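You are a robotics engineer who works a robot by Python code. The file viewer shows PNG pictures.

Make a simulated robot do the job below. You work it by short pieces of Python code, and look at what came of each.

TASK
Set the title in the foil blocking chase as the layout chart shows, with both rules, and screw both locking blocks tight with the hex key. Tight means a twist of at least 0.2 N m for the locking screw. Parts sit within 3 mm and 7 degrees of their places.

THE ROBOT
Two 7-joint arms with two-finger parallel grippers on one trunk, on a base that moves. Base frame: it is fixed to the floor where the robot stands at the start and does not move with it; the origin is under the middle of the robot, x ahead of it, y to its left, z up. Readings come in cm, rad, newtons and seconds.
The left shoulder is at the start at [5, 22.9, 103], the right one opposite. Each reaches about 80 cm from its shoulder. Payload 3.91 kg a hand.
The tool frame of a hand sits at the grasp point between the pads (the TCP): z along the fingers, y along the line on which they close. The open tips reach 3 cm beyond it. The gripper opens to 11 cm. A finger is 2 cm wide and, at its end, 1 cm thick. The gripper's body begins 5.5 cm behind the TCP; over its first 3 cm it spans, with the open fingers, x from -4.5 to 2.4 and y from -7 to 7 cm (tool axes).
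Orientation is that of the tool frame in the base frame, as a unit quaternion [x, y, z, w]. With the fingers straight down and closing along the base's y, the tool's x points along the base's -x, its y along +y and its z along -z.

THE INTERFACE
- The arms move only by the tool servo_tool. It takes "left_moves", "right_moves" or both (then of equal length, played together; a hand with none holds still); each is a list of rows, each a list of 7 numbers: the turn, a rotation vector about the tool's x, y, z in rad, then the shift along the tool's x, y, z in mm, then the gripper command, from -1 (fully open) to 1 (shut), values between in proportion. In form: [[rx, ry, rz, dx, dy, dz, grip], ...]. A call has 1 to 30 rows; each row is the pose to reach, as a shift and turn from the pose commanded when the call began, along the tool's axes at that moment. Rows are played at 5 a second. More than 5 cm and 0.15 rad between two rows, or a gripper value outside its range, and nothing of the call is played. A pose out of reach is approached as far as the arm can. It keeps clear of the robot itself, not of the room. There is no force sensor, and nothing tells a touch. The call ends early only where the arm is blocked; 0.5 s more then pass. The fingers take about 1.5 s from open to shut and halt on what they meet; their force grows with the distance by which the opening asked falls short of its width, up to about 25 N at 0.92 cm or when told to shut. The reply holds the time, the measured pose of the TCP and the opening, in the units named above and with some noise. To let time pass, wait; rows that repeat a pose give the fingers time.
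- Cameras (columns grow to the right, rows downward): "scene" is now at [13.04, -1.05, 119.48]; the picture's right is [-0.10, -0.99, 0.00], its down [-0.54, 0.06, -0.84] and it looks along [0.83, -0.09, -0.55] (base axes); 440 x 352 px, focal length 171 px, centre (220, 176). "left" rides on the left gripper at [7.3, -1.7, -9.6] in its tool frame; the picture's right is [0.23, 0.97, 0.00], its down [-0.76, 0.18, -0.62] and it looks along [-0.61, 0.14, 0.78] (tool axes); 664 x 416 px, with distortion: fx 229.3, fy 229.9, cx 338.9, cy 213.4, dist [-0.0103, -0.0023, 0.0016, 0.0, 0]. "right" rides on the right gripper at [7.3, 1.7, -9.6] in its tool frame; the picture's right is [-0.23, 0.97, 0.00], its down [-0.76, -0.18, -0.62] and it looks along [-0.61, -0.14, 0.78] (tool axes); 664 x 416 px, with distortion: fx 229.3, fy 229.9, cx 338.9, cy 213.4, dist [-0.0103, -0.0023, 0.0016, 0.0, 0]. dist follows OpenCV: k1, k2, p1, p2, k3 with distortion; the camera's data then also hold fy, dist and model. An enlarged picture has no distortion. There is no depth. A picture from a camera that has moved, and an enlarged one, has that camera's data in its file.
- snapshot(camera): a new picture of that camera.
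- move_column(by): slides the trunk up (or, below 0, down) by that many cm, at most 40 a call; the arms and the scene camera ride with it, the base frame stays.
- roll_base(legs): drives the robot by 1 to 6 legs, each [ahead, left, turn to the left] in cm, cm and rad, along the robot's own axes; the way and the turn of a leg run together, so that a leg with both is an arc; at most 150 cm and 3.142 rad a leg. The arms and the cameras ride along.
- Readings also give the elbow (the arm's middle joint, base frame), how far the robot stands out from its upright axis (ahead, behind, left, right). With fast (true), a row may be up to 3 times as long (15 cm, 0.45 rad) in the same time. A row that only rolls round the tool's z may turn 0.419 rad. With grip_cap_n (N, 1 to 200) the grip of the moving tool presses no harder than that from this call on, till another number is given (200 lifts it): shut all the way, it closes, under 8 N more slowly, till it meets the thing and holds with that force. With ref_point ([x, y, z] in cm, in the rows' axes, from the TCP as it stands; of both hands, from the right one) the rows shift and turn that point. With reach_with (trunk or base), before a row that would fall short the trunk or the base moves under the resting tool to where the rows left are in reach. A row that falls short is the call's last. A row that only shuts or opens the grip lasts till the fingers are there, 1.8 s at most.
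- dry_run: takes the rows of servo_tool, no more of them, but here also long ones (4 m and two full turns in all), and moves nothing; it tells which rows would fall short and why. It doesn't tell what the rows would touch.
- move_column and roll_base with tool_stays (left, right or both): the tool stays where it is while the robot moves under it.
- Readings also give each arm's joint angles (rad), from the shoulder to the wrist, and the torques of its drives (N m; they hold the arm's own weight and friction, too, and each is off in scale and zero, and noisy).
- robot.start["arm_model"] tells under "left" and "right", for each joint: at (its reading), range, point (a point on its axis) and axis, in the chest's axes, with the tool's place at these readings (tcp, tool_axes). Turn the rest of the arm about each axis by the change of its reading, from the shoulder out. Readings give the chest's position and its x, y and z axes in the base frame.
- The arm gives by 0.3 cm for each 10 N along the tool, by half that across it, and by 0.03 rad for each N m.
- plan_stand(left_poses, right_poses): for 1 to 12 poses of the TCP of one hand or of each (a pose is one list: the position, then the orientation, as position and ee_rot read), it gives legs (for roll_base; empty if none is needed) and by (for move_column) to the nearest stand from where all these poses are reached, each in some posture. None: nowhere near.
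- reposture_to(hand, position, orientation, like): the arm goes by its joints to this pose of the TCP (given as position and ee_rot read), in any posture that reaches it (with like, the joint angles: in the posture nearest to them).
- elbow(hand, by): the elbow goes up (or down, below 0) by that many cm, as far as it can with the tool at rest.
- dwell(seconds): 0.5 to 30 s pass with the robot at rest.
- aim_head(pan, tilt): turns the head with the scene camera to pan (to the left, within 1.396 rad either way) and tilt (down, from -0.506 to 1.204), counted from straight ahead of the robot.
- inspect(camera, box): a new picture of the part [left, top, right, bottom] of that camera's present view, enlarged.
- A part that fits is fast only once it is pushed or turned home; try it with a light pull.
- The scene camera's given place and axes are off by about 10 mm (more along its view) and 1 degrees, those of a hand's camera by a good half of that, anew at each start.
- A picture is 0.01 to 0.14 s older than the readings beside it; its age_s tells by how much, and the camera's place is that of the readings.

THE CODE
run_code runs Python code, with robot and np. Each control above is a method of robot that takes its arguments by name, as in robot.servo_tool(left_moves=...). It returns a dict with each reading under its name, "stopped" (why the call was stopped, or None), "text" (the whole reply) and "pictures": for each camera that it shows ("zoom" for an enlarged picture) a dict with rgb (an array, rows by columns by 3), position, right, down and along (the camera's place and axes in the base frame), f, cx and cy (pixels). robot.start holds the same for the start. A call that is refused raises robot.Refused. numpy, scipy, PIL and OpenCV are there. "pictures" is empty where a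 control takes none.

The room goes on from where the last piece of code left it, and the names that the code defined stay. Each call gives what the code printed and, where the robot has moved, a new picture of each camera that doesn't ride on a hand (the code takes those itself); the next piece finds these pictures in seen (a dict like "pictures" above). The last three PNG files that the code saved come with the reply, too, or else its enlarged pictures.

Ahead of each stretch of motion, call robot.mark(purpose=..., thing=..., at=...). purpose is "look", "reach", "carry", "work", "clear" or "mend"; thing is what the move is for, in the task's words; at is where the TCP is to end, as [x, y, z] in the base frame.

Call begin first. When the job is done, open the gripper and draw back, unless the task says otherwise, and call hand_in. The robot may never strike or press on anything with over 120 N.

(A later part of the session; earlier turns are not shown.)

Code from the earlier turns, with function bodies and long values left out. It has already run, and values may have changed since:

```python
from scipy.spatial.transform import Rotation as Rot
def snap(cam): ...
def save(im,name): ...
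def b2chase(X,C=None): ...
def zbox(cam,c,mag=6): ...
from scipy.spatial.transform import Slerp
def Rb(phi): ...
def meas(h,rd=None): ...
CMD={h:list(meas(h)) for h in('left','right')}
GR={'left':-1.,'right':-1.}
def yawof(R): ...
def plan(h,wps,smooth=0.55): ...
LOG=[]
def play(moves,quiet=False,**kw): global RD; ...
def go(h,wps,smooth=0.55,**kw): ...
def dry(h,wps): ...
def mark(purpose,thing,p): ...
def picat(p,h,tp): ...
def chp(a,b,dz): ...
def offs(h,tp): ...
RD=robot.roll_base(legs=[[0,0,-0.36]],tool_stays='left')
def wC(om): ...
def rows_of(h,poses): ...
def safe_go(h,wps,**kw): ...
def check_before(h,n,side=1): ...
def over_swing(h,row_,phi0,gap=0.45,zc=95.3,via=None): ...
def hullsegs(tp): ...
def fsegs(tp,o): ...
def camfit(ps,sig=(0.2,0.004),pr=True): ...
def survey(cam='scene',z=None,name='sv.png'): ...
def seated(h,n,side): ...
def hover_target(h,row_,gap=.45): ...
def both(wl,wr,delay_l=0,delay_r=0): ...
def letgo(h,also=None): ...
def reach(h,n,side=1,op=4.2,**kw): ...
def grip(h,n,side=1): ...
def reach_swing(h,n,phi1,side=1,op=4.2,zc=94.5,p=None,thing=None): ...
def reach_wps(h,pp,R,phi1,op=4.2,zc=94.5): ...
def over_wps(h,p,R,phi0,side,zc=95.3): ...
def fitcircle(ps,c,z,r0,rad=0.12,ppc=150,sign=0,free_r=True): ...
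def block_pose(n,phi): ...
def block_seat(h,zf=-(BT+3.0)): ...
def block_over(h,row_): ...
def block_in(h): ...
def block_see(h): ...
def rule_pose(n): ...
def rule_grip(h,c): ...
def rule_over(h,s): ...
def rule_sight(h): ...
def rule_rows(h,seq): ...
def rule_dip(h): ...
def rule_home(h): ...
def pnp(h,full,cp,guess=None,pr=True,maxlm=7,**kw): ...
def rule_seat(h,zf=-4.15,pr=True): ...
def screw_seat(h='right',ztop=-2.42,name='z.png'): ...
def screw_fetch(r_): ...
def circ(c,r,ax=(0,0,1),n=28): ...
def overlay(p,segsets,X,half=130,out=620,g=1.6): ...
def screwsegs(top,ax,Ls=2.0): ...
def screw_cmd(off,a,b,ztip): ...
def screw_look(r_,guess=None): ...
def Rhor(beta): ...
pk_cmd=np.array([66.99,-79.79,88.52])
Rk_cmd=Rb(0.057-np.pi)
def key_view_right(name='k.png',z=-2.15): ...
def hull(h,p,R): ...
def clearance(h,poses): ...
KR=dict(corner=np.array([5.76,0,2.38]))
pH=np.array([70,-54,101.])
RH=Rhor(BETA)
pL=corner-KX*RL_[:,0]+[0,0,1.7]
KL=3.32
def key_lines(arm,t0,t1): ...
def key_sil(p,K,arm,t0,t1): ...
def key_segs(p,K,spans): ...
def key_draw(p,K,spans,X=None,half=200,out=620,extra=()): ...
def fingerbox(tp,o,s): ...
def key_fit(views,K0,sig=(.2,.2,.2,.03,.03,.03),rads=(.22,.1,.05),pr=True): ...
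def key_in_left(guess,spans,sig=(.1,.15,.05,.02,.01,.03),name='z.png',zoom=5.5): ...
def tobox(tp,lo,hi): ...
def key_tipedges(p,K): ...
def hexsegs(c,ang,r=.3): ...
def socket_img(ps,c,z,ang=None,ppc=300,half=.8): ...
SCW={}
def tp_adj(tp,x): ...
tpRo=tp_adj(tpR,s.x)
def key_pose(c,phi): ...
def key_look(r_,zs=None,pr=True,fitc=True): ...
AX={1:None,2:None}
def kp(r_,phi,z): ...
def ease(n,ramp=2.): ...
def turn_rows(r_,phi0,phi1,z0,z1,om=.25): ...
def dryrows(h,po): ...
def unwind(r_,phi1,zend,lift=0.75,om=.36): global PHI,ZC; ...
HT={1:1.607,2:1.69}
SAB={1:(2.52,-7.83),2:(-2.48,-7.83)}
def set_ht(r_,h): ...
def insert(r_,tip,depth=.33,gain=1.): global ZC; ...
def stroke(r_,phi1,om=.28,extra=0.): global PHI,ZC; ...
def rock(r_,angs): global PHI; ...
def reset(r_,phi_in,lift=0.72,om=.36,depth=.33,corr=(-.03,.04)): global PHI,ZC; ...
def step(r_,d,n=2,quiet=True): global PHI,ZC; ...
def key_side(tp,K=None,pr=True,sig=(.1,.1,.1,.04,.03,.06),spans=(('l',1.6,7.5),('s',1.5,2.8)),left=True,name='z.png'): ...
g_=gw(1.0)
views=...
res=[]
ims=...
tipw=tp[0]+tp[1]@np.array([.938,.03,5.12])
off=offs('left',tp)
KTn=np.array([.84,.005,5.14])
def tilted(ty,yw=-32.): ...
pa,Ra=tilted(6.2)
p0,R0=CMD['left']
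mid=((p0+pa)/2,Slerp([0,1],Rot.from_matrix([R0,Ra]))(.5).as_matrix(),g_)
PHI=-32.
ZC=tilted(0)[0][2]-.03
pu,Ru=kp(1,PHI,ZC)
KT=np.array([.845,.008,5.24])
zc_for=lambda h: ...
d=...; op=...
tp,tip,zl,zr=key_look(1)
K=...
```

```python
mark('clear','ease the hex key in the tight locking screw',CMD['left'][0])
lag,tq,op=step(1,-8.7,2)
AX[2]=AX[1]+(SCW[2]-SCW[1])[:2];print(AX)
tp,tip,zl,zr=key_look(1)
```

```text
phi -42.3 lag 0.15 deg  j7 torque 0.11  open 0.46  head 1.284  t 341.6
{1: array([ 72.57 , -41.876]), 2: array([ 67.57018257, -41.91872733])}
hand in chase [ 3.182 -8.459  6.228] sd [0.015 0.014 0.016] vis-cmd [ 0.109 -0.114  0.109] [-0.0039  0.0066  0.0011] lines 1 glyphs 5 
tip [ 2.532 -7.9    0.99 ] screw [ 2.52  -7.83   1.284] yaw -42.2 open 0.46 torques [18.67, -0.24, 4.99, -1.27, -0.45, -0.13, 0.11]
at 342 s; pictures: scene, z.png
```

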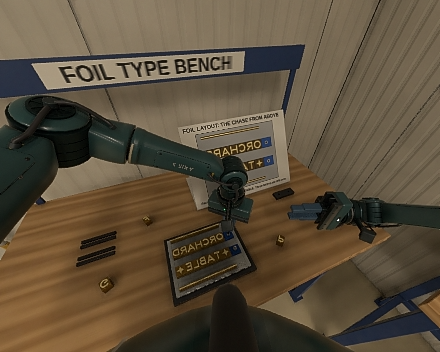

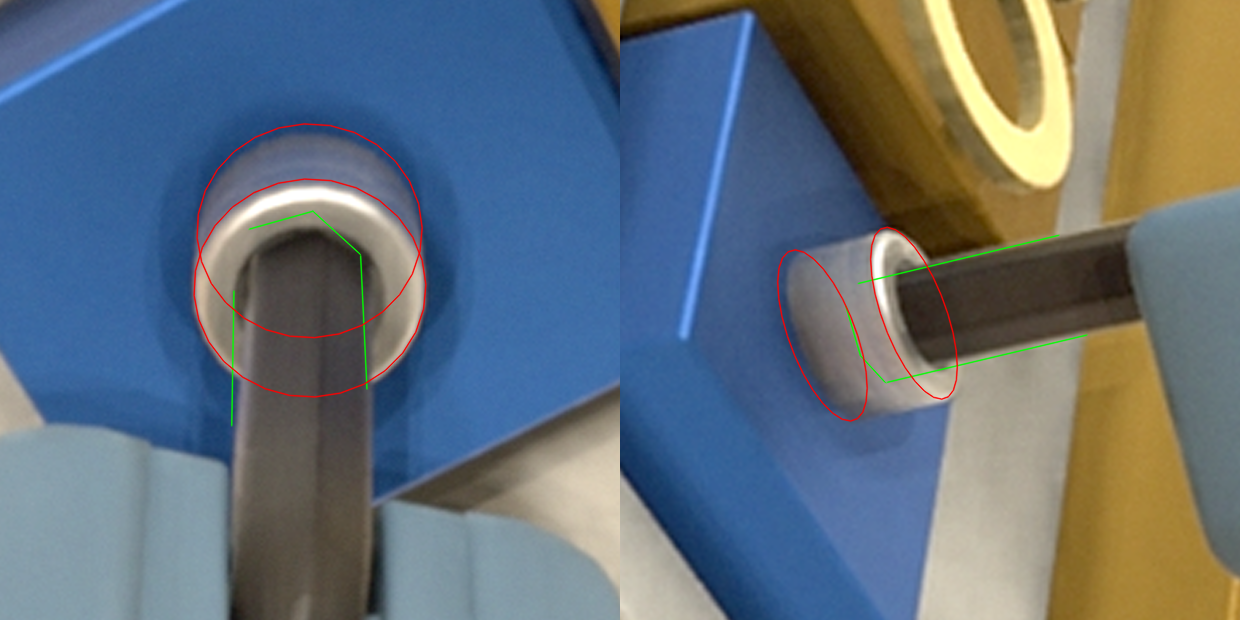

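```python
top=zc_for(1.69+.7);zh=zc_for(1.69+.15);ph1=213.5
rows=[kp(1,PHI,ZC+.2)+(1,),kp(1,PHI,ZC+.55)+(1,),kp(1,PHI,ZC+1.0)+(1,)]
n=len(turn_rows(1,PHI,ph1,0,0,.36));S=ease(n);dA=np.r_[AX[2]-AX[1],0]
for i,s in enumerate(S):
    z=ZC+1.0+(top-ZC-1.0)*min(1,(i+1)/3)
    if i>=n-2: z=top+(zh-top)*(.2 if i==n-2 else .6)
    p,R=kp(1,PHI+(ph1-PHI)*s,z);rows.append((p+dA*min(1,s*1.15),R,1))
rows.append(kp(2,ph1,zh)+(1,))
print(len(rows),dryrows('left',rows),clearance('left',rows))
mark('carry','hex key to the locking screw of the near block',rows[-1][0])
play({'left':rows},fast=True);PHI=ph1;ZC=zh
tp,tip,zl,zr=key_look(2)
g,im=key_in_left((KT-[.09,0,KL],Rot.from_rotvec([0,.026,0]).as_matrix()),[('s',1.4,3.3),'tip'],sig=(.05,.1,.03,.01,.01,.03))
save(np.hstack([im,socket_img(zl,SCW[2],SCW[2][2]-.05,np.radians(29.5),ppc=517,half=.6)[:620]]),'z2.png')
```

```text
19 every row is in reach over bench 5.5, before chart 13.2, from robot axis 29.3
left t=345.6 meas [ 66.87 -42.68  94.25] yaw -146.3 | meas-cmd [ 0.05 -0.26  0.16] rot [-0.002  0.001  0.004] | open 0.45 | q [ 1.99 -0.13 -2.28  1.77 -1.18  0.79  2.53]
hand in chase [-3.167 -8.398  7.089] sd [0.014 0.016 0.01 ] vis-cmd [ 0.169 -0.169  0.033] [-0.0023  0.0005  0.004 ] lines 3 glyphs 4 
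tip [-2.458 -7.953  1.848] screw [-2.48 -7.83  1.69] yaw -146.3 open 0.45 torques [16.74, 1.04, 3.78, -1.21, -0.16, 0.0, 0.13]
key fit [-0.009  0.    -0.    -0.001 -0.001 -0.005] n 16 median 0.005
corner in left hand [0.746 0.008 1.92 ] tip [0.83  0.012 5.239] turn [-0.001  0.025 -0.005]
at 346 s; pictures: scene, z.png, z2.png
```

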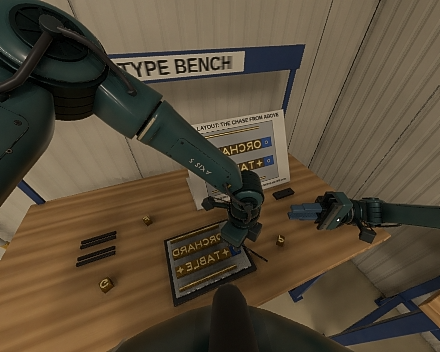

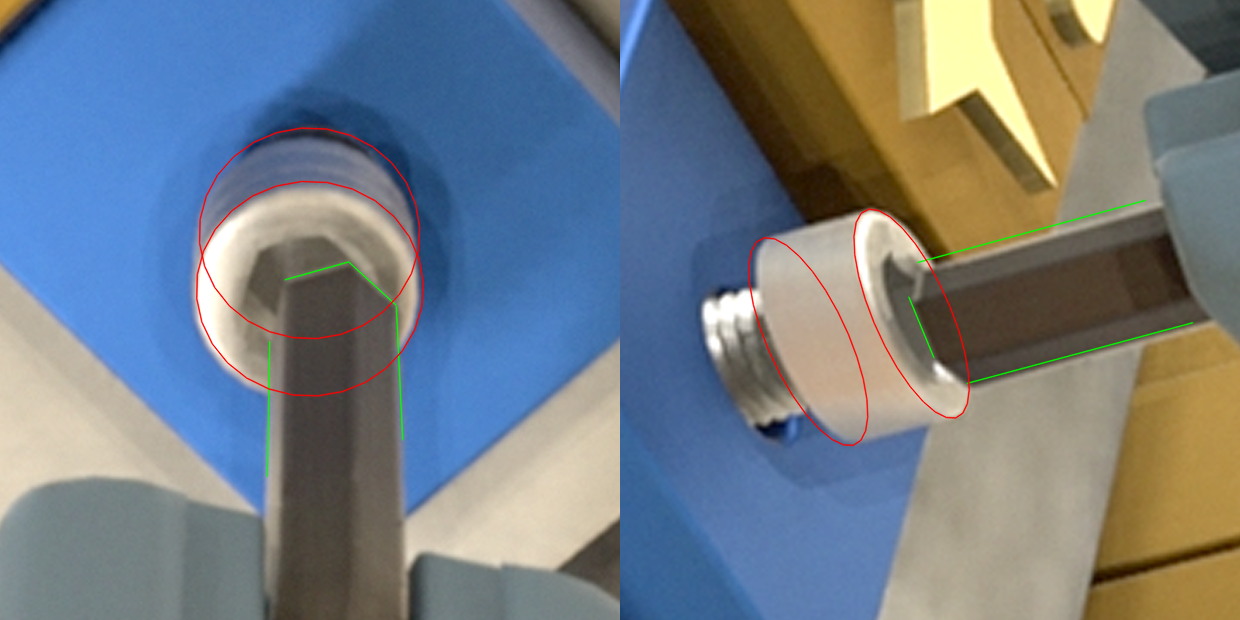

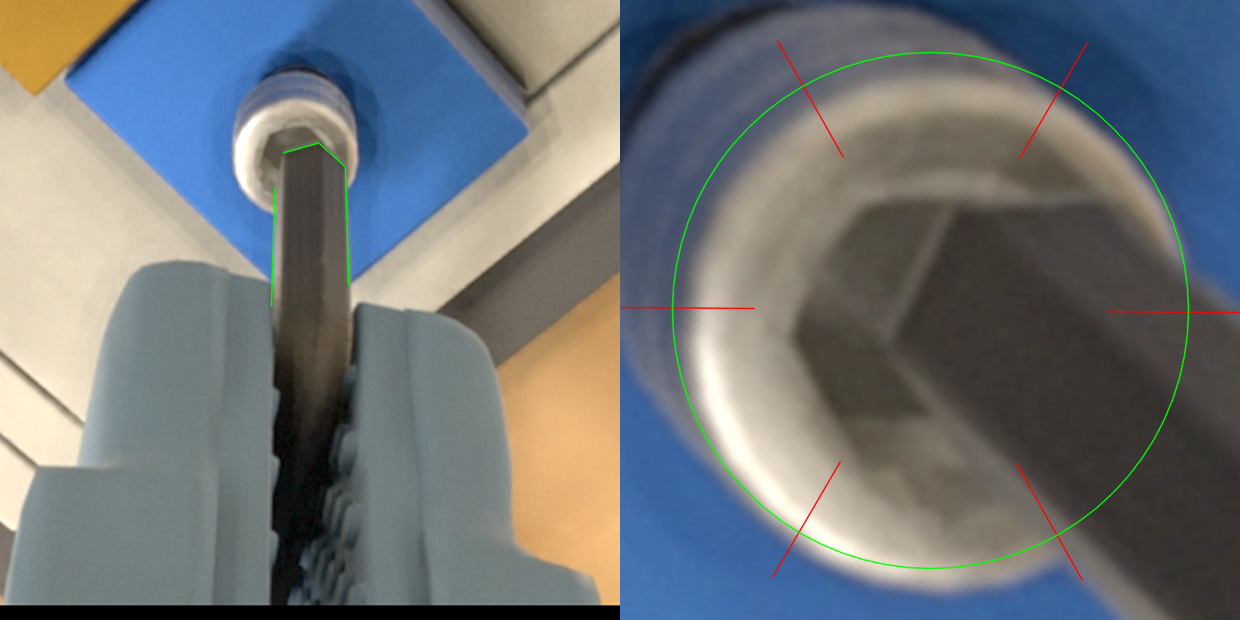

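```python
KT=np.array([.835,.012,5.24]);KTC=KT+[.05,-.01,-.12]
AX[2]=AX[2]+[-.02,.04];c=np.array([-.015,.075,0]);zin=zc_for(HT[2]-.37)-.02;zh=ZC;rows=[]
for a,z,k in((4,zh-.03,1),(3.5,zh-.22,1),(2.5,zin+.1,1),(1,zin,.7),(-1,zin,.4),(-3.5,zin,.2),(-7,zin,0)):
    p,R=kp(2,209.5+a,z);rows.append((p+c*k,R,1))
mark('work','hex key into the locking screw of the near block',rows[-1][0])
play({'left':rows});PHI=202.5;ZC=zin
tp,tip,zl,zr=key_look(2);print('depth in socket %.2f'%(HT[2]-tip[2]))
for e in(-90.5,-80.5):
    rr=turn_rows(2,PHI,e,ZC,ZC-.08,.28);t=dryrows('left',rr);print(e,t,clearance('left',rr))
    if 'every row' in t: break
if HT[2]-tip[2]>.17 and e==-90.5 and 'every row' in t:
    stroke(2,-90.5);tp,tip,zl,zr=key_look(2)
```

```text
left t=347.4 meas [ 66.84 -42.37  93.63] yaw -157.3 | meas-cmd [ 0.1  -0.16  0.08] rot [-0.002  0.002  0.003] | open 0.45 | q [ 1.96 -0.11 -2.27  1.78 -1.22  0.8   2.36]
hand in chase [-3.284 -8.147  6.619] sd [0.013 0.008 0.014] vis-cmd [ 0.142 -0.118  0.103] [-0.0014  0.0017  0.0046] lines 3 glyphs 5 
tip [-2.516 -7.849  1.377] screw [-2.48 -7.83  1.69] yaw -157.2 open 0.45 torques [16.49, 0.76, 3.6, -0.89, -0.26, -0.05, 0.06]
depth in socket 0.31
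-90.5 every row is in reach over bench 5.6, before chart 17.4, from robot axis 26.2
left t=351.8 meas [ 67.54 -42.86  93.68] yaw -90.4 | meas-cmd [ 0.   -0.1   0.21] rot [-0.003  0.     0.001] | open 0.45 | q [ 1.7   0.05 -2.02  1.74 -1.51  1.11 -2.71]
hand in chase [-2.501 -8.67   6.541] sd [0.012 0.012 0.011] vis-cmd [ 0.121 -0.086  0.106] [-0.0035  0.0014  0.0021] lines 3 glyphs 5 
tip [-2.484 -7.853  1.298] screw [-2.48  -7.83   1.609] yaw -90.4 open 0.45 torques [18.17, 0.3, 4.24, -0.74, -0.5, 0.06, 0.05]
at 352 s; pictures: scene, z.png
```

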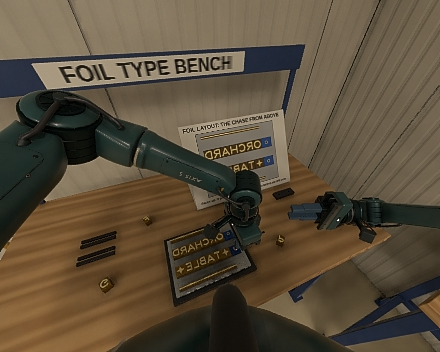

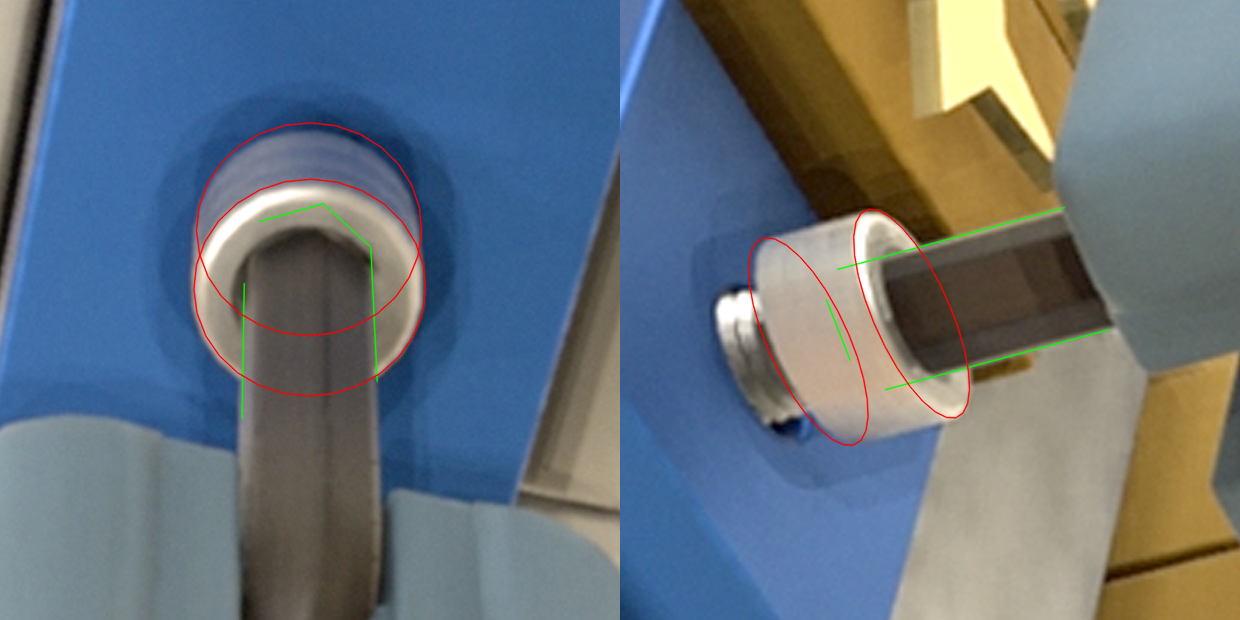

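```python
for k in range(2):
    tip=reset(2,209.5,depth=.37,lift=.7,corr=(-.01,.05))
    if HT[2]-tip[2]<.17: break
    stroke(2,-90.5);tp,tip,zl,zr=key_look(2)
    if RD['left_gripper_width']>.48: break
c=SCW[2];bt=chp(*SAB[2],.70)
save(overlay(zr,[(circ(c,.5)+circ(c-[0,0,.6],.5),(255,0,0)),(circ(bt,.5)+circ(bt,.33),(0,255,0))],c-[0,0,.5],70,700,2.0)['rgb'],'z2.png')
```

```text
left t=357.6 meas [ 66.83 -42.41  93.65] yaw -157.4 | meas-cmd [ 0.1  -0.2   0.18] rot [-0.002 -0.002  0.001] | open 0.45 | q [ 1.96 -0.11 -2.27  1.78 -1.23  0.8   2.36]
hand in chase [-3.29  -8.156  6.539] sd [0.014 0.008 0.014] vis-cmd [ 0.137 -0.127  0.104] [-0.     -0.0005  0.0017] lines 3 glyphs 5 
tip [-2.509 -7.853  1.299] screw [-2.48  -7.83   1.609] yaw -157.4 open 0.45 torques [16.7, 1.42, 4.21, -1.32, -0.19, 0.01, 0.07]
depth in socket 0.31
left t=361.9 meas [ 67.65 -42.75  93.59] yaw -90.6 | meas-cmd [0.11 0.01 0.2 ] rot [-0.002 -0.001 -0.002] | open 0.45 | q [ 1.72  0.04 -2.03  1.74 -1.49  1.1  -2.72]
hand in chase [-2.509 -8.672  6.456] sd [0.012 0.013 0.011] vis-cmd [ 0.113 -0.089  0.102] [-0.0022  0.0013  0.0007] lines 3 glyphs 5 
tip [-2.49  -7.849  1.214] screw [-2.48  -7.83   1.527] yaw -90.5 open 0.45 torques [18.95, -0.08, 5.63, -1.13, -0.38, -0.32, 0.09]
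left t=367.5 meas [ 66.84 -42.38  93.77] yaw -157.0 | meas-cmd [ 0.1  -0.17  0.38] rot [-0.002 -0.002  0.009] | open 0.45 | q [ 1.99 -0.13 -2.29  1.77 -1.18  0.78  2.35]
hand in chase [-3.294 -8.185  6.685] sd [0.014 0.008 0.014] vis-cmd [ 0.133 -0.157  0.332] [ 0.0005 -0.0015  0.0092] lines 3 glyphs 5 
tip [-2.51  -7.874  1.446] screw [-2.48  -7.83   1.527] yaw -157.0 open 0.45 torques [13.69, 1.06, 2.96, -1.24, -0.24, -0.44, 0.08]
depth in socket 0.08
at 368 s; pictures: scene, z.png, z2.png
```

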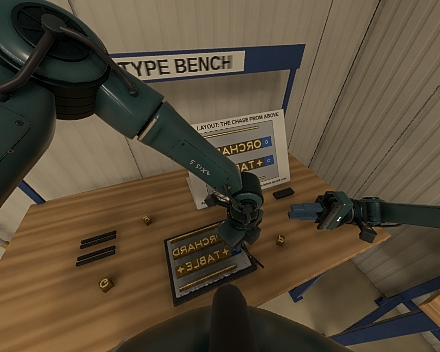

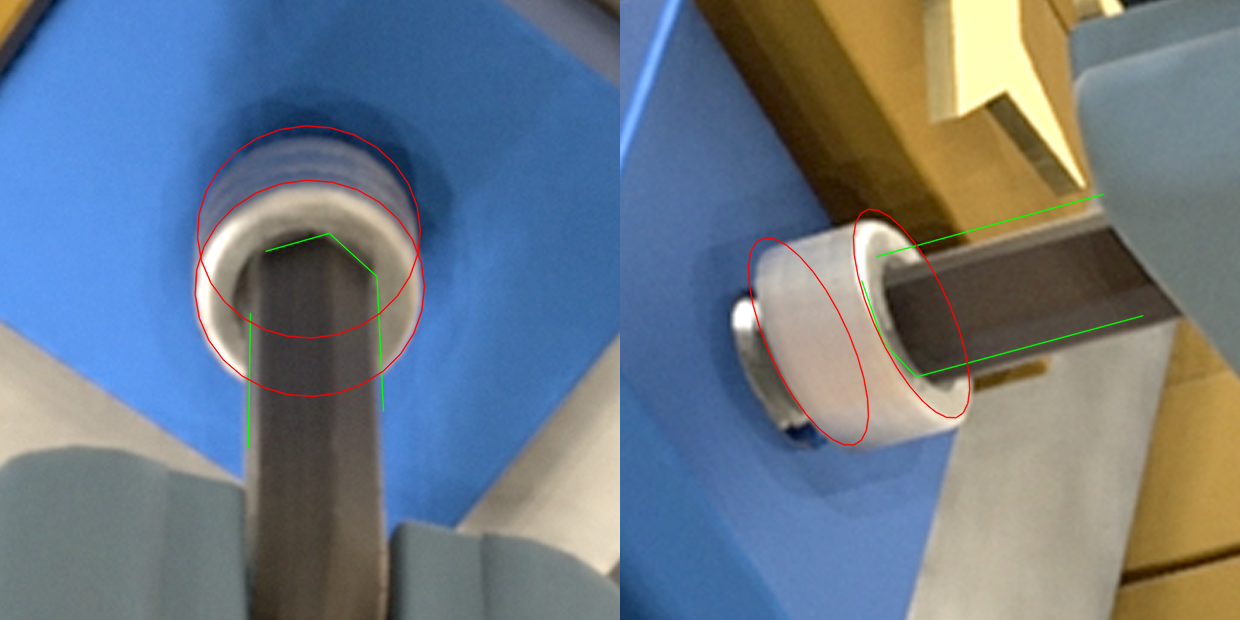

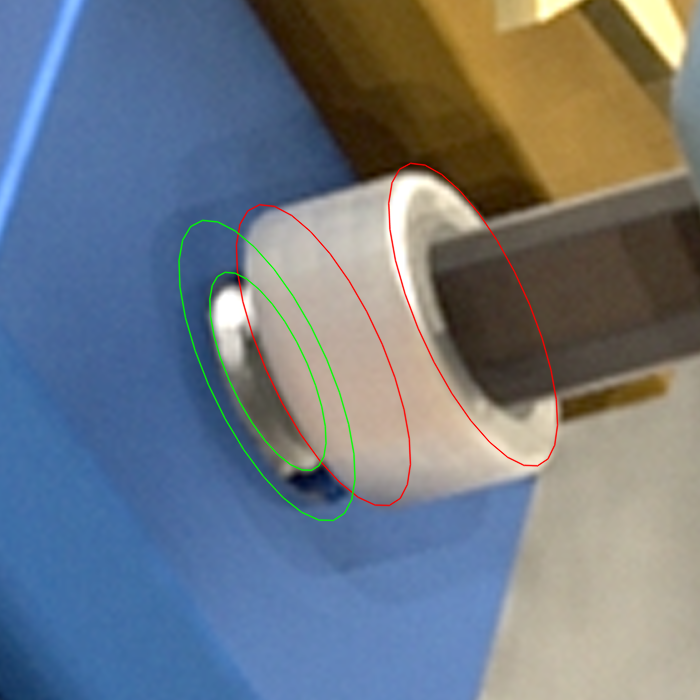

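```python
ZC+=.08
tip=rock(2,[2.5,5,7.5,10,12,9,5])
if HT[2]-tip[2]>.17:
    stroke(2,-90.5,extra=.06);tp,tip,zl,zr=key_look(2)
```

```text
left t=369.3 meas [ 66.88 -42.41  93.53] yaw -152.2 | meas-cmd [ 0.12 -0.12  0.06] rot [0.002 0.002 0.005] | open 0.45 | q [ 1.95 -0.11 -2.27  1.76 -1.23  0.82  2.44]
hand in chase [-3.258 -8.249  6.431] sd [0.013 0.014 0.01 ] vis-cmd [ 0.136 -0.151 -0.002] [0.0018 0.0032 0.0056] lines 3 glyphs 5 
tip [-2.528 -7.867  1.189] screw [-2.48  -7.83   1.527] yaw -152.2 open 0.45 torques [17.16, 1.49, 4.44, -1.54, -0.31, -0.13, 0.1]
depth in socket 0.34
left t=373.8 meas [ 67.66 -42.81  93.45] yaw -90.4 | meas-cmd [ 0.12 -0.05  0.12] rot [-0.006  0.     0.001] | open 0.45 | q [ 1.72  0.05 -2.03  1.74 -1.5   1.1  -2.71]
hand in chase [-2.49  -8.67   6.367] sd [0.012 0.012 0.011] vis-cmd [ 0.132 -0.087  0.076] [-0.0044  0.0026  0.0006] lines 3 glyphs 5 
tip [-2.478 -7.859  1.123] screw [-2.48  -7.83   1.444] yaw -90.5 open 0.45 torques [18.95, 0.76, 4.58, -0.8, -0.49, 0.14, 0.1]
at 374 s; pictures: scene, z.png
```

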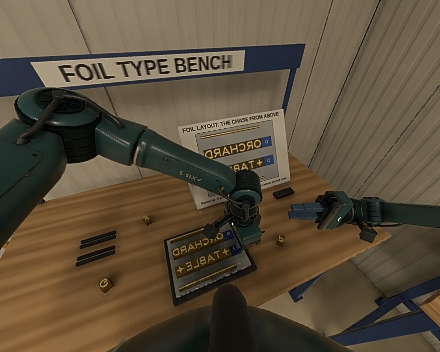

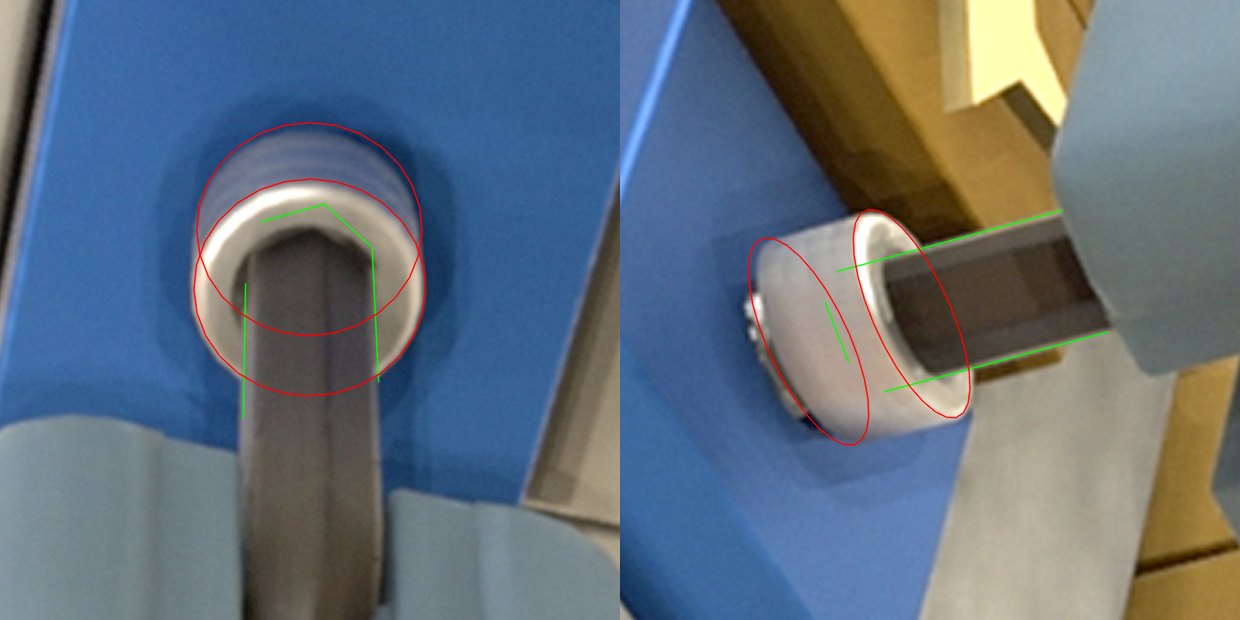

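```python
tip=reset(2,211.5,depth=.36,lift=.7,corr=(-.01,.07))
if HT[2]-tip[2]>.17:
    stroke(2,-90.5);tp,tip,zl,zr=key_look(2)
    c=SCW[2];bt=chp(*SAB[2],.70)
    save(overlay(zr,[(circ(c,.5)+circ(c-[0,0,.6],.5),(255,0,0)),(circ(bt,.5)+circ(bt,.33),(0,255,0))],c-[0,0,.5],70,700,2.0)['rgb'],'z2.png')
```

```text
left t=379.5 meas [ 66.87 -42.31  93.57] yaw -155.2 | meas-cmd [ 0.13 -0.06  0.25] rot [0.002 0.    0.005] | open 0.45 | q [ 1.98 -0.13 -2.29  1.77 -1.19  0.78  2.38]
hand in chase [-3.279 -8.192  6.35 ] sd [0.013 0.013 0.01 ] vis-cmd [ 0.135 -0.135  0.07 ] [0.0011 0.0019 0.0056] lines 3 glyphs 5 
tip [-2.523 -7.853  1.109] screw [-2.48  -7.83   1.444] yaw -155.2 open 0.45 torques [16.57, 1.47, 4.23, -1.41, -0.32, -0.03, 0.06]
depth in socket 0.34
left t=384.1 meas [ 67.73 -42.82  93.39] yaw -90.4 | meas-cmd [ 0.19 -0.06  0.15] rot [0.002 0.004 0.001] | open 0.45 | q [ 1.72  0.04 -2.04  1.73 -1.48  1.1  -2.72]
hand in chase [-2.493 -8.696  6.283] sd [0.011 0.011 0.01 ] vis-cmd [ 0.13  -0.113  0.084] [ 0.002   0.0029 -0.0013] lines 3 glyphs 5 
tip [-2.48  -7.851  1.045] screw [-2.48  -7.83   1.362] yaw -90.6 open 0.45 torques [17.77, 0.31, 5.75, -1.42, -0.65, -0.76, 0.06]
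at 384 s; pictures: scene, z.png, z2.png
```

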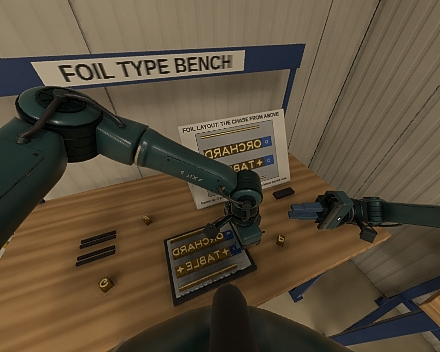

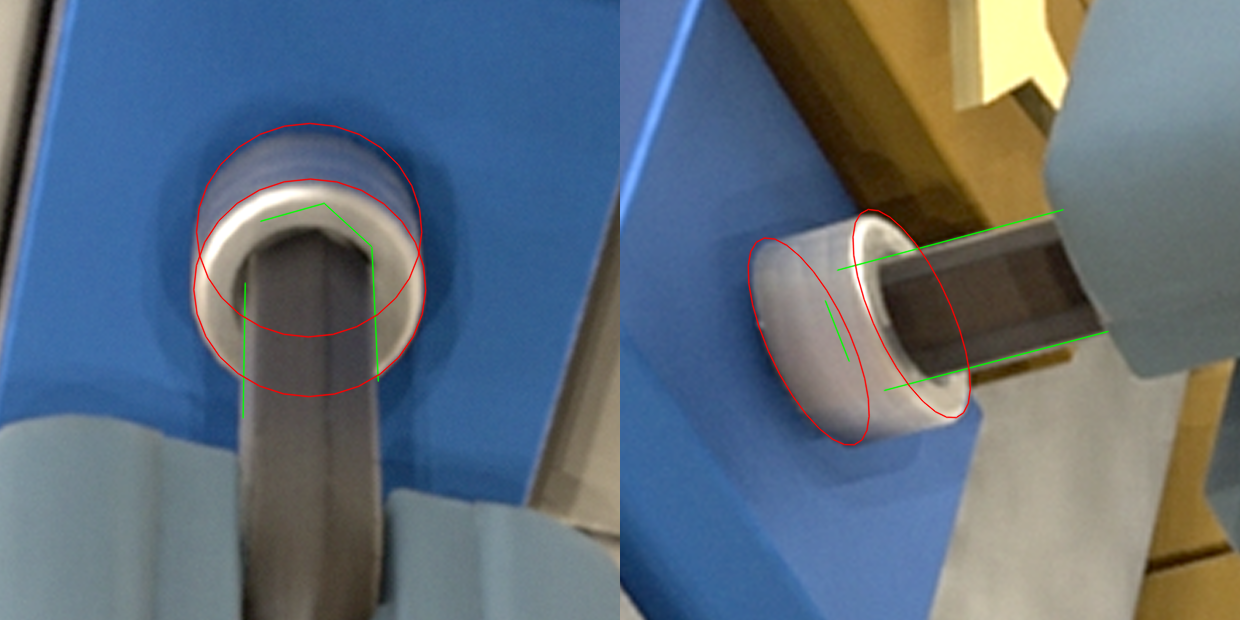

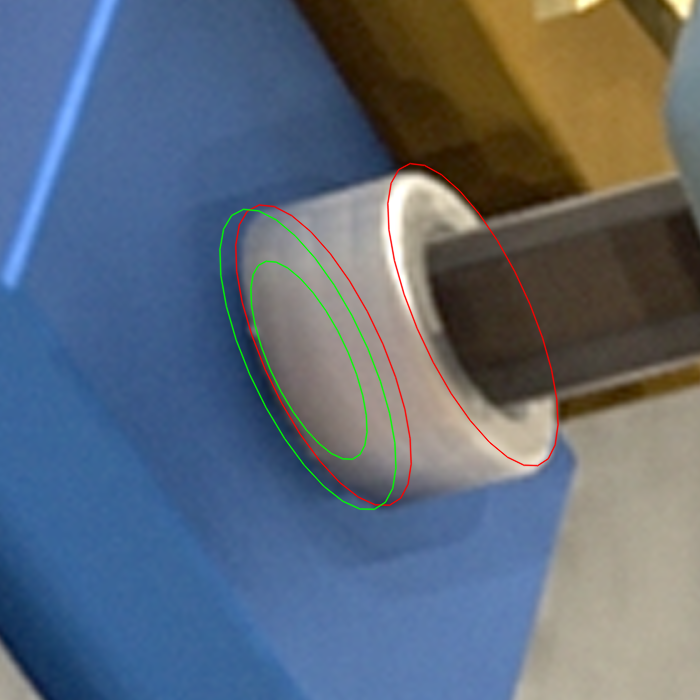

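```python
tip=reset(2,211.5,depth=.36,lift=.7,corr=(-.01,.07))
if HT[2]-tip[2]>.17:
    stroke(2,-5.);print(RD['left_joint torques'],RD['left_gripper_width'])
    mark('work','tighten the locking screw of the near block with the hex key',CMD['left'][0])
    tq,op=RD['left_joint torques'][6],RD['left_gripper_width']
    while PHI>-80 and tq>-0.03 and op<0.48:
        lag,tq,op=step(2,20)
    while PHI>-93 and tq>-0.35 and op<0.57:
        lag,tq,op=step(2,7 if op<.49 else 4,1)
    tp,tip,zl,zr=key_look(2)
```

```text
left t=389.7 meas [ 66.83 -42.37  93.42] yaw -155.0 | meas-cmd [ 0.08 -0.13  0.18] rot [0.002 0.    0.009] | open 0.45 | q [ 1.96 -0.12 -2.28  1.77 -1.21  0.8   2.39]
hand in chase [-3.278 -8.193  6.27 ] sd [0.013 0.014 0.01 ] vis-cmd [ 0.137 -0.136  0.071] [0.0016 0.0011 0.0077] lines 3 glyphs 5 
tip [-2.519 -7.849  1.03 ] screw [-2.48  -7.83   1.362] yaw -155.1 open 0.45 torques [15.71, 1.41, 3.51, -1.37, -0.34, 0.1, 0.07]
depth in socket 0.33
left t=393.1 meas [ 68.6  -42.13  93.19] yaw -5.2 | meas-cmd [ 0.17 -0.17  0.01] rot [ 0.     0.002 -0.003] | open 0.45 | q [ 1.75  0.05 -2.08  1.74 -1.46  1.06 -1.26]
[17.12, 0.05, 4.84, -1.22, -0.45, -0.07, 0.12] 0.45
phi -25.0 lag -0.29 deg  j7 torque 0.05  open 0.45  head 1.299  t 393.8
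phi -45.0 lag 0.43 deg  j7 torque -0.03  open 0.46  head 1.293  t 394.7
phi -52.0 lag 0.42 deg  j7 torque -0.07  open 0.46  head 1.291  t 395.2
phi -59.0 lag 0.80 deg  j7 torque -0.14  open 0.45  head 1.289  t 395.7
phi -66.0 lag 1.09 deg  j7 torque -0.19  open 0.49  head 1.287  t 396.2
phi -70.0 lag 0.98 deg  j7 torque -0.20  open 0.50  head 1.286  t 396.9
phi -74.0 lag 1.32 deg  j7 torque -0.24  open 0.51  head 1.285  t 397.3
phi -78.0 lag 0.94 deg  j7 torque -0.26  open 0.61  head 1.284  t 397.9
hand in chase [-2.21  -8.659  6.208] sd [0.011 0.012 0.011] vis-cmd [ 0.22  -0.092  0.088] [0.0002 0.0062 0.0179] lines 3 glyphs 5 
tip [-2.412 -7.84   0.969] screw [-2.48  -7.83   1.284] yaw -77.0 open 0.61 torques [17.13, -0.48, 5.82, -0.63, -0.54, -0.46, -0.26]
at 398 s; pictures: scene, z.png
```

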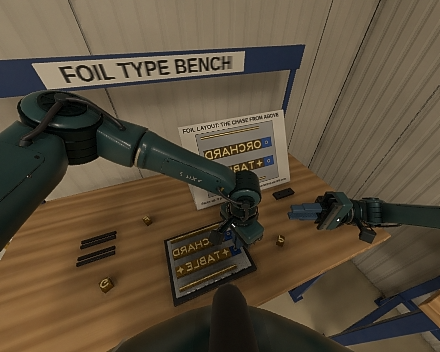

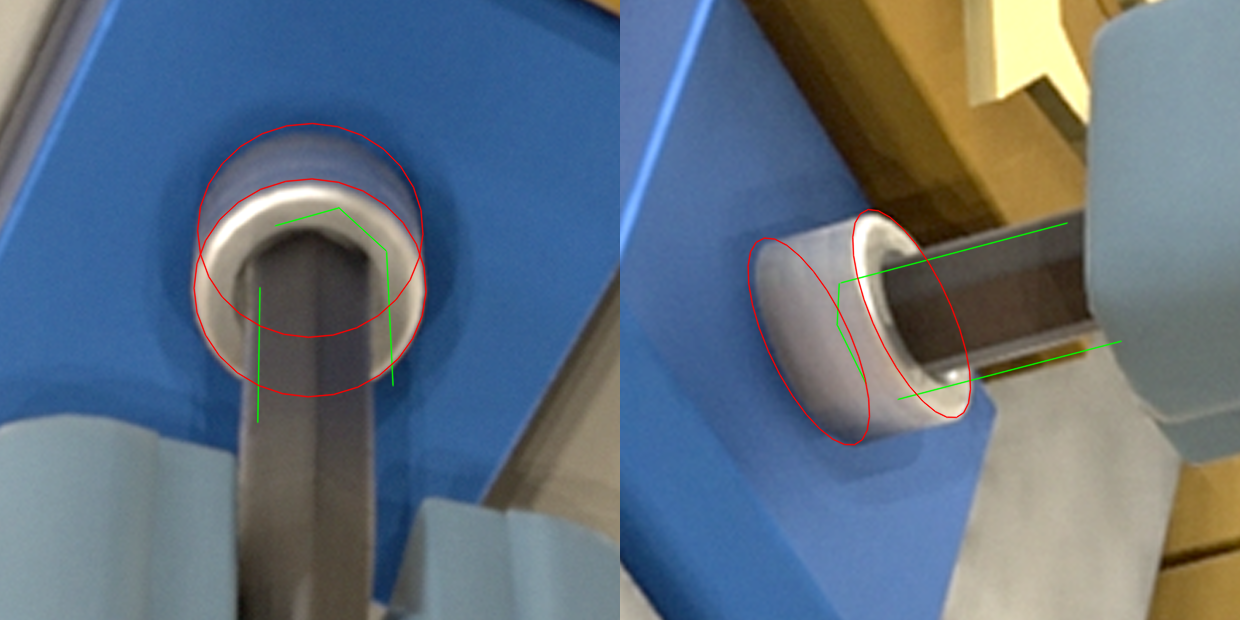

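```python
mark('clear','ease the hex key in the tight locking screw',CMD['left'][0])
lag,tq,op=step(2,-7.6,2)
print(KR);print(pH,RH,pL,pk_cmd,Rk_cmd,np.degrees(yawof(Rk_cmd)));print(CMD['right'],GR['right']);print(tpRo)
for i,(c,r) in enumerate(LOG):
    if 235<r['clock']<281: print(i,r['clock'],'L',c['left'][0].round(2),round(np.degrees(yawof(c['left'][1])),1),r['left_gripper_width'],'R',c['right'][0].round(2),c['right'][1][:,2].round(2),r['right_gripper_width'],np.round(r['right_joint angles'],2))
```

```text
phi -70.4 lag -0.37 deg  j7 torque 0.13  open 0.43  head 1.286  t 398.7
{'corner': array([5.76, 0.  , 2.38])}
[ 70. -54. 101.] [[-0.81915204  0.          0.57357644]
 [ 0.57357644  0.          0.81915204]
 [ 0.          1.          0.        ]] [ 67.05637217 -49.03340608 102.7       ] [ 66.99 -79.79  88.52] [[ 0.99837594  0.05696914  0.        ]
 [ 0.05696914 -0.99837594  0.        ]
 [ 0.          0.         -1.        ]] -176.7341405677543
[array([ 66., -60.,  99.]), array([[-0.93969262,  0.        ,  0.34202014],
       [ 0.34202014,  0.        ,  0.93969262],
       [ 0.        ,  1.        ,  0.        ]])] 0.6363636363636364
(array([ 66.03370906, -60.33229812,  98.82481822]), array([[-9.41885619e-01, -5.31009128e-04,  3.35933324e-01],
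       [ 3.35933715e-01, -1.90736244e-03,  9.41883698e-01],
       [ 1.40597765e-04,  9.99998040e-01,  1.97490112e-03]]))
98 235.1 L [ 63.28 -32.66  90.2 ] 90.5 1.23 R [ 82.32 -68.22  92.32] [ 0.  0. -1.] 2.48 [ 1.52  0.49 -1.88  1.04 -1.44  1.26 -1.41]
99 239.3 L [ 75. -19. 100.] -30.0 2.38 R [ 82.32 -68.11  89.76] [ 0.  0. -1.] 2.48 [ 1.47  0.47 -1.89  1.   -1.45  1.22 -1.42]
100 240.3 L [ 75. -19. 100.] -30.0 2.38 R [ 82.32 -68.11  89.76] [ 0.  0. -1.] 0.88 [ 1.47  0.47 -1.89  1.   -1.45  1.22 -1.42]
101 243.4 L [ 75. -19. 100.] -30.0 2.38 R [ 72.67 -41.77  93.54] [ 0.  0. -1.] 0.88 [ 1.59  0.28 -1.92  1.74 -1.61  1.24 -0.48]
102 244.1 L [ 75. -19. 100.] -30.0 2.38 R [ 72.64 -41.82  92.87] [ 0.  0. -1.] 0.88 [ 1.58  0.28 -1.92  1.74 -1.62  1.22 -0.48]
103 245.0 L [ 75. -19. 100.] -30.0 2.38 R [ 72.65 -41.89  92.46] [-0. -0. -1.] 0.88 [ 1.57  0.28 -1.93  1.73 -1.63  1.22 -0.48]
104 246.2 L [ 75. -19. 100.] -30.0 2.38 R [ 72.62 -41.83  91.29] [-0.  0. -1.] 0.88 [ 1.55  0.27 -1.94  1.72 -1.65  1.21 -0.48]
105 246.8 L [ 75. -19. 100.] -30.0 2.38 R [ 72.61 -41.84  90.97] [-0.  0. -1.] 0.88 [ 1.55  0.27 -1.94  1.71 -1.65  1.21 -0.48]
106 247.5 L [ 75. -19. 100.] -30.0 2.38 R [ 72.61 -41.82  91.14] [-0.  0. -1.] 1.72 [ 1.55  0.27 -1.94  1.72 -1.66  1.2  -0.48]
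107 250.6 L [ 75. -19. 100.] -30.0 2.38 R [ 82.35 -72.63  89.77] [-0.  0. -1.] 2.38 [ 1.44  0.48 -1.86  0.85 -1.42  1.24 -1.58]
108 251.6 L [ 75. -19. 100.] -30.0 2.38 R [ 82.35 -72.63  89.77] [-0.  0. -1.] 0.9 [ 1.44  0.48 -1.86  0.85 -1.42  1.24 -1.58]
109 255.1 L [ 75. -19. 100.] -30.0 2.38 R [ 67.64 -41.88  92.98] [-0.  0. -1.] 0.86 [ 1.59  0.35 -1.94  1.94 -1.68  1.22 -0.34]
110 256.1 L [ 75. -19. 100.] -30.0 2.38 R [ 67.67 -41.93  92.43] [ 0.01 -0.   -1.  ] 0.86 [ 1.58  0.35 -1.95  1.94 -1.7   1.21 -0.33]
111 257.8 L [ 75. -19. 100.] -30.0 2.38 R [ 67.62 -41.88  91.06] [ 0. -0. -1.] 0.86 [ 1.57  0.33 -1.98  1.92 -1.72  1.18 -0.32]
112 258.6 L [ 75. -19. 100.] -30.0 2.38 R [ 67.62 -41.87  91.13] [ 0. -0. -1.] 1.75 [ 1.57  0.33 -1.98  1.92 -1.72  1.18 -0.32]
113 262.1 L [ 75. -19. 100.] -30.0 2.38 R [ 66.97 -79.87  90.49] [ 0.  0. -1.] 2.15 [ 1.59  1.02 -2.02  1.45 -1.5   1.14 -0.01]
114 263.2 L [ 75. -19. 100.] -30.0 2.38 R [ 66.99 -79.79  88.52] [ 0.  0. -1.] 2.15 [ 1.54  1.   -2.02  1.42 -1.51  1.1  -0.01]
115 264.2 L [ 75. -19. 100.] -30.0 2.38 R [ 66.99 -79.79  88.52] [ 0.  0. -1.] 0.48 [ 1.54  1.   -2.02  1.42 -1.51  1.1  -0.02]
116 269.7 L [ 67.03 -48.91 106.05] -35.0 2.55 R [ 70. -54. 101.] [0.57 0.82 0.  ] 0.48 [ 1.16  1.14 -1.78  1.84 -2.79 -0.7  -0.84]
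117 271.0 L [ 66.86 -49.   102.72] -35.0 2.55 R [ 70. -54. 101.] [0.57 0.82 0.  ] 0.48 [ 1.16  1.14 -1.78  1.84 -2.79 -0.7  -0.84]
118 272.1 L [ 66.83 -49.04 102.72] -35.0 0.45 R [ 70. -54. 101.] [0.57 0.82 0.  ] 0.48 [ 1.16  1.14 -1.78  1.84 -2.79 -0.7  -0.84]
119 272.9 L [ 66.83 -49.04 102.72] -35.0 0.44 R [ 70. -54. 101.] [0.57 0.82 0.  ] 1.95 [ 1.16  1.14 -1.78  1.84 -2.79 -0.7  -0.84]
120 274.6 L [ 66.83 -49.04 102.72] -35.0 0.44 R [ 66. -60.  99.] [0.34 0.94 0.  ] 1.95 [ 1.45  1.09 -2.19  1.57 -2.86 -1.2  -0.8 ]
121 279.1 L [ 72.36 -42.16  94.17] -119.7 0.44 R [ 66. -60.  99.] [0.34 0.94 0.  ] 1.95 [ 1.44  1.08 -2.19  1.56 -2.86 -1.2  -0.8 ]
122 279.7 L [ 72.43 -42.23  93.93] -119.7 0.44 R [ 66. -60.  99.] [0.34 0.94 0.  ] 1.95 [ 1.44  1.08 -2.19  1.56 -2.86 -1.2  -0.8 ]
at 399 s; pictures: scene
```

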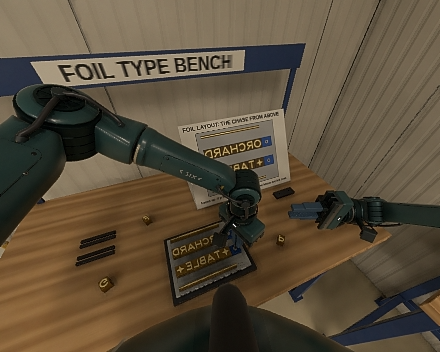

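```python
KC=np.array([.746,.008,1.92]);KRot=Rot.from_rotvec([0,np.radians(1.5),0]).as_matrix()
pR,RR=tpRo;cornerR=np.array([6.1,0,2.3])
Rkey=np.stack([RR[:,0],np.cross(-RR[:,1],RR[:,0]),-RR[:,1]],1);print(np.degrees(yawof(Rkey)),np.linalg.det(Rkey))
RLh=Rkey@KRot.T;pLh=pR+RR@cornerR-RLh@KC-np.array([.13,-.12,.0]);print(pLh)
p0,R0=CMD['left']
pre=pLh+RR[:,2]*4.
wps=[(p0+[0,0,1.0],None,1,.35),(p0+[-1,-1.2,5.],Rb(np.radians(-42)),1,2.),(pre,RLh,1,2.),(pLh,RLh,1,1.1)]
po=plan('left',wps);print(len(po),dry('left',wps),clearance('left',po))
def boxd(P,lo,hi): return np.linalg.norm(np.maximum(0,np.maximum(np.array(lo)-P,P-np.array(hi))),axis=1).min()
for p,R,g in po:
    seg=np.array([p+R@(KC+KRot@[-t,0,0]) for t in np.linspace(0,8.5,35)]);Q=(seg-pR)@RR
    d=min(boxd(Q,[-1,.97,-5.5],[1,2.3,3]),boxd(Q,[-1,-2.3,-5.5],[1,-.97,3]))-.29
    print(p.round(2),round(np.degrees(yawof(R)),1),'key to right fingers %.2f'%d)
```

```text
-19.629342762629662 1.0000000000000024
[ 61.58220337 -56.24163989 100.76897083]
17 every row is in reach over bench 5.4, before chart 17.8, from robot axis 25.7
[ 67.85 -42.71  93.22] -70.4 key to right fingers 9.56
[ 67.85 -42.71  93.49] -70.4 key to right fingers 9.41
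[ 67.84 -42.72  93.85] -70.3 key to right fingers 9.22
[ 67.77 -42.8   94.4 ] -68.3 key to right fingers 9.03
[ 67.54 -43.08  95.39] -61.7 key to right fingers 8.89
[ 67.26 -43.41  96.49] -53.8 key to right fingers 9.01
[ 66.96 -43.82  97.58] -46.1 key to right fingers 9.27
[ 66.42 -44.85  98.39] -39.9 key to right fingers 8.85
[ 65.63 -46.56  98.97] -35.1 key to right fingers 7.62
[ 64.81 -48.35  99.52] -30.4 key to right fingers 6.30
[ 64.   -50.13 100.06] -25.7 key to right fingers 4.94
[ 63.23 -51.82 100.55] -21.6 key to right fingers 3.64
[ 62.68 -53.16 100.76] -19.8 key to right fingers 2.50
[ 62.3  -54.24 100.77] -19.6 key to right fingers 1.49
[ 61.92 -55.29 100.77] -19.6 key to right fingers 0.75
[ 61.65 -56.06 100.77] -19.6 key to right fingers 0.68
[ 61.58 -56.24 100.77] -19.6 key to right fingers 0.68
at 399 s; pictures: scene
```

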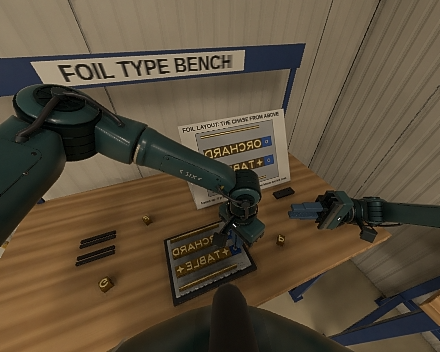

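```python
mark('carry','hex key back to the right hand',pLh)
go('left',wps)
kz=key_view_right('k.png',z=-2.3)
s=snap('right');save(s['rgb'],'r.png');print(RD['right_joint torques'],RD['left_joint torques'])
```

```text
left t=402.5 meas [ 61.6  -56.33 100.88] yaw -19.7 | meas-cmd [ 0.01 -0.09  0.11] rot [-0.002 -0.006 -0.002] | open 0.42 | q [ 1.81 -0.38 -1.89  1.27 -1.25  1.26 -1.56]
[14.06, 2.18, 4.34, 1.24, 0.56, -0.69, 0.06] [17.35, 1.07, 5.12, -1.01, -0.09, 0.0, 0.18]
at 403 s; pictures: scene, k.png, r.png
```

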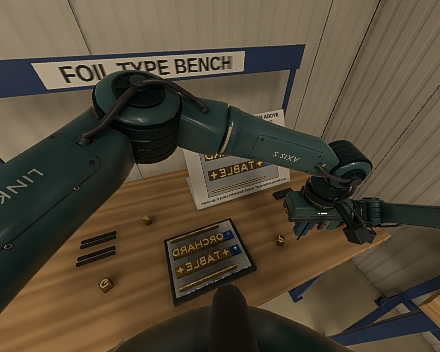

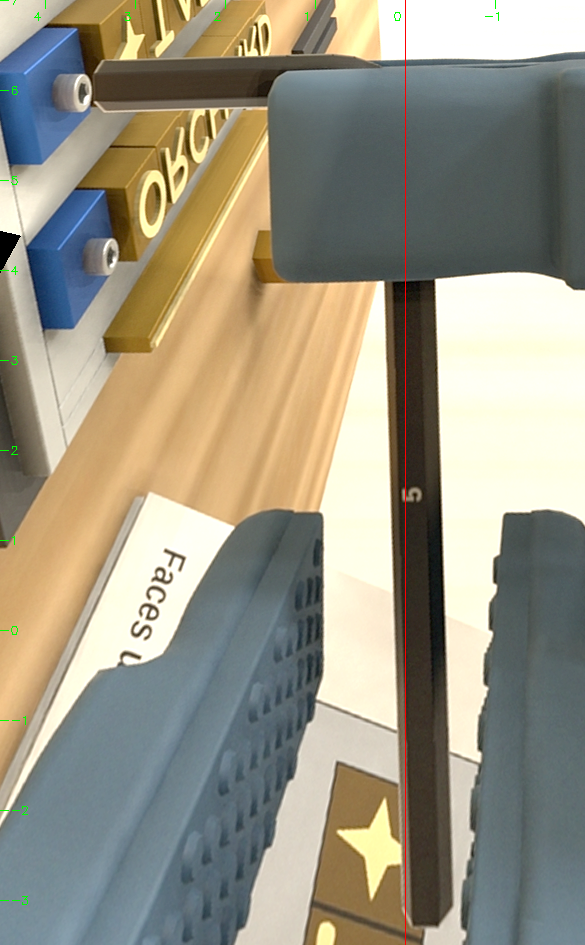

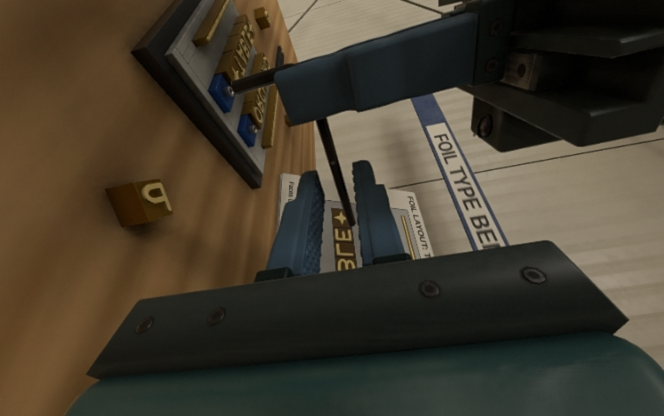

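```python
tq=(np.zeros(3),Rb(np.pi))
def key_in_right(corner,name='z.png',sig=(.2,.2,.3,.02,.03,.04),spans=(('l',2.4,8.3),('s',1.4,3.3),'tip')):
    zs=picat([zbox('right',c,3.5) for c in[(285,85),(335,160),(335,210)]],'right',tq)
    Rk=np.array([[1,0,0],[0,0,-1],[0,1,0.]])
    K=key_fit([(zs[0],list(spans[1:])),(zs[1],[spans[0]])],(tq[1]@np.array(corner),tq[1]@Rk),sig=sig,rads=(.25,.1,.05))
    g=(tq[1].T@K[0],tq[1].T@K[1]);print('corner',g[0].round(3),'turn in tool, deg',np.degrees(Rot.from_matrix(g[1]@Rk.T).as_rotvec()).round(2),'at pads',(g[0]+g[1]@[-g[0][0],0,0]).round(3))
    save(np.hstack([key_draw(zs[0],K,list(spans[1:]),K[0]+K[1]@[0,0,2.],200,600),key_draw(zs[1],K,[spans[0]],K[0]+K[1]@[-5.5,0,0],230,600)]),name);return g
gR=key_in_right((6.1,.08,2.3))
pl,Rl=meas('left');pr_,Rr_=meas('right');print('by the readings',(Rr_.T@(pl+Rl@(KC+[0.05,0,-.12])-pr_)).round(2))
```

```text
key fit [ 0.037 -0.037  0.107  0.008 -0.029 -0.031] n 30 median 0.01
corner [ 6.137 -0.027  2.263] turn in tool, deg [ 0.45  1.78 -1.64] at pads [0.005 0.147 2.454]
by the readings [6.15 0.06 2.12]
at 403 s; pictures: z.png
```

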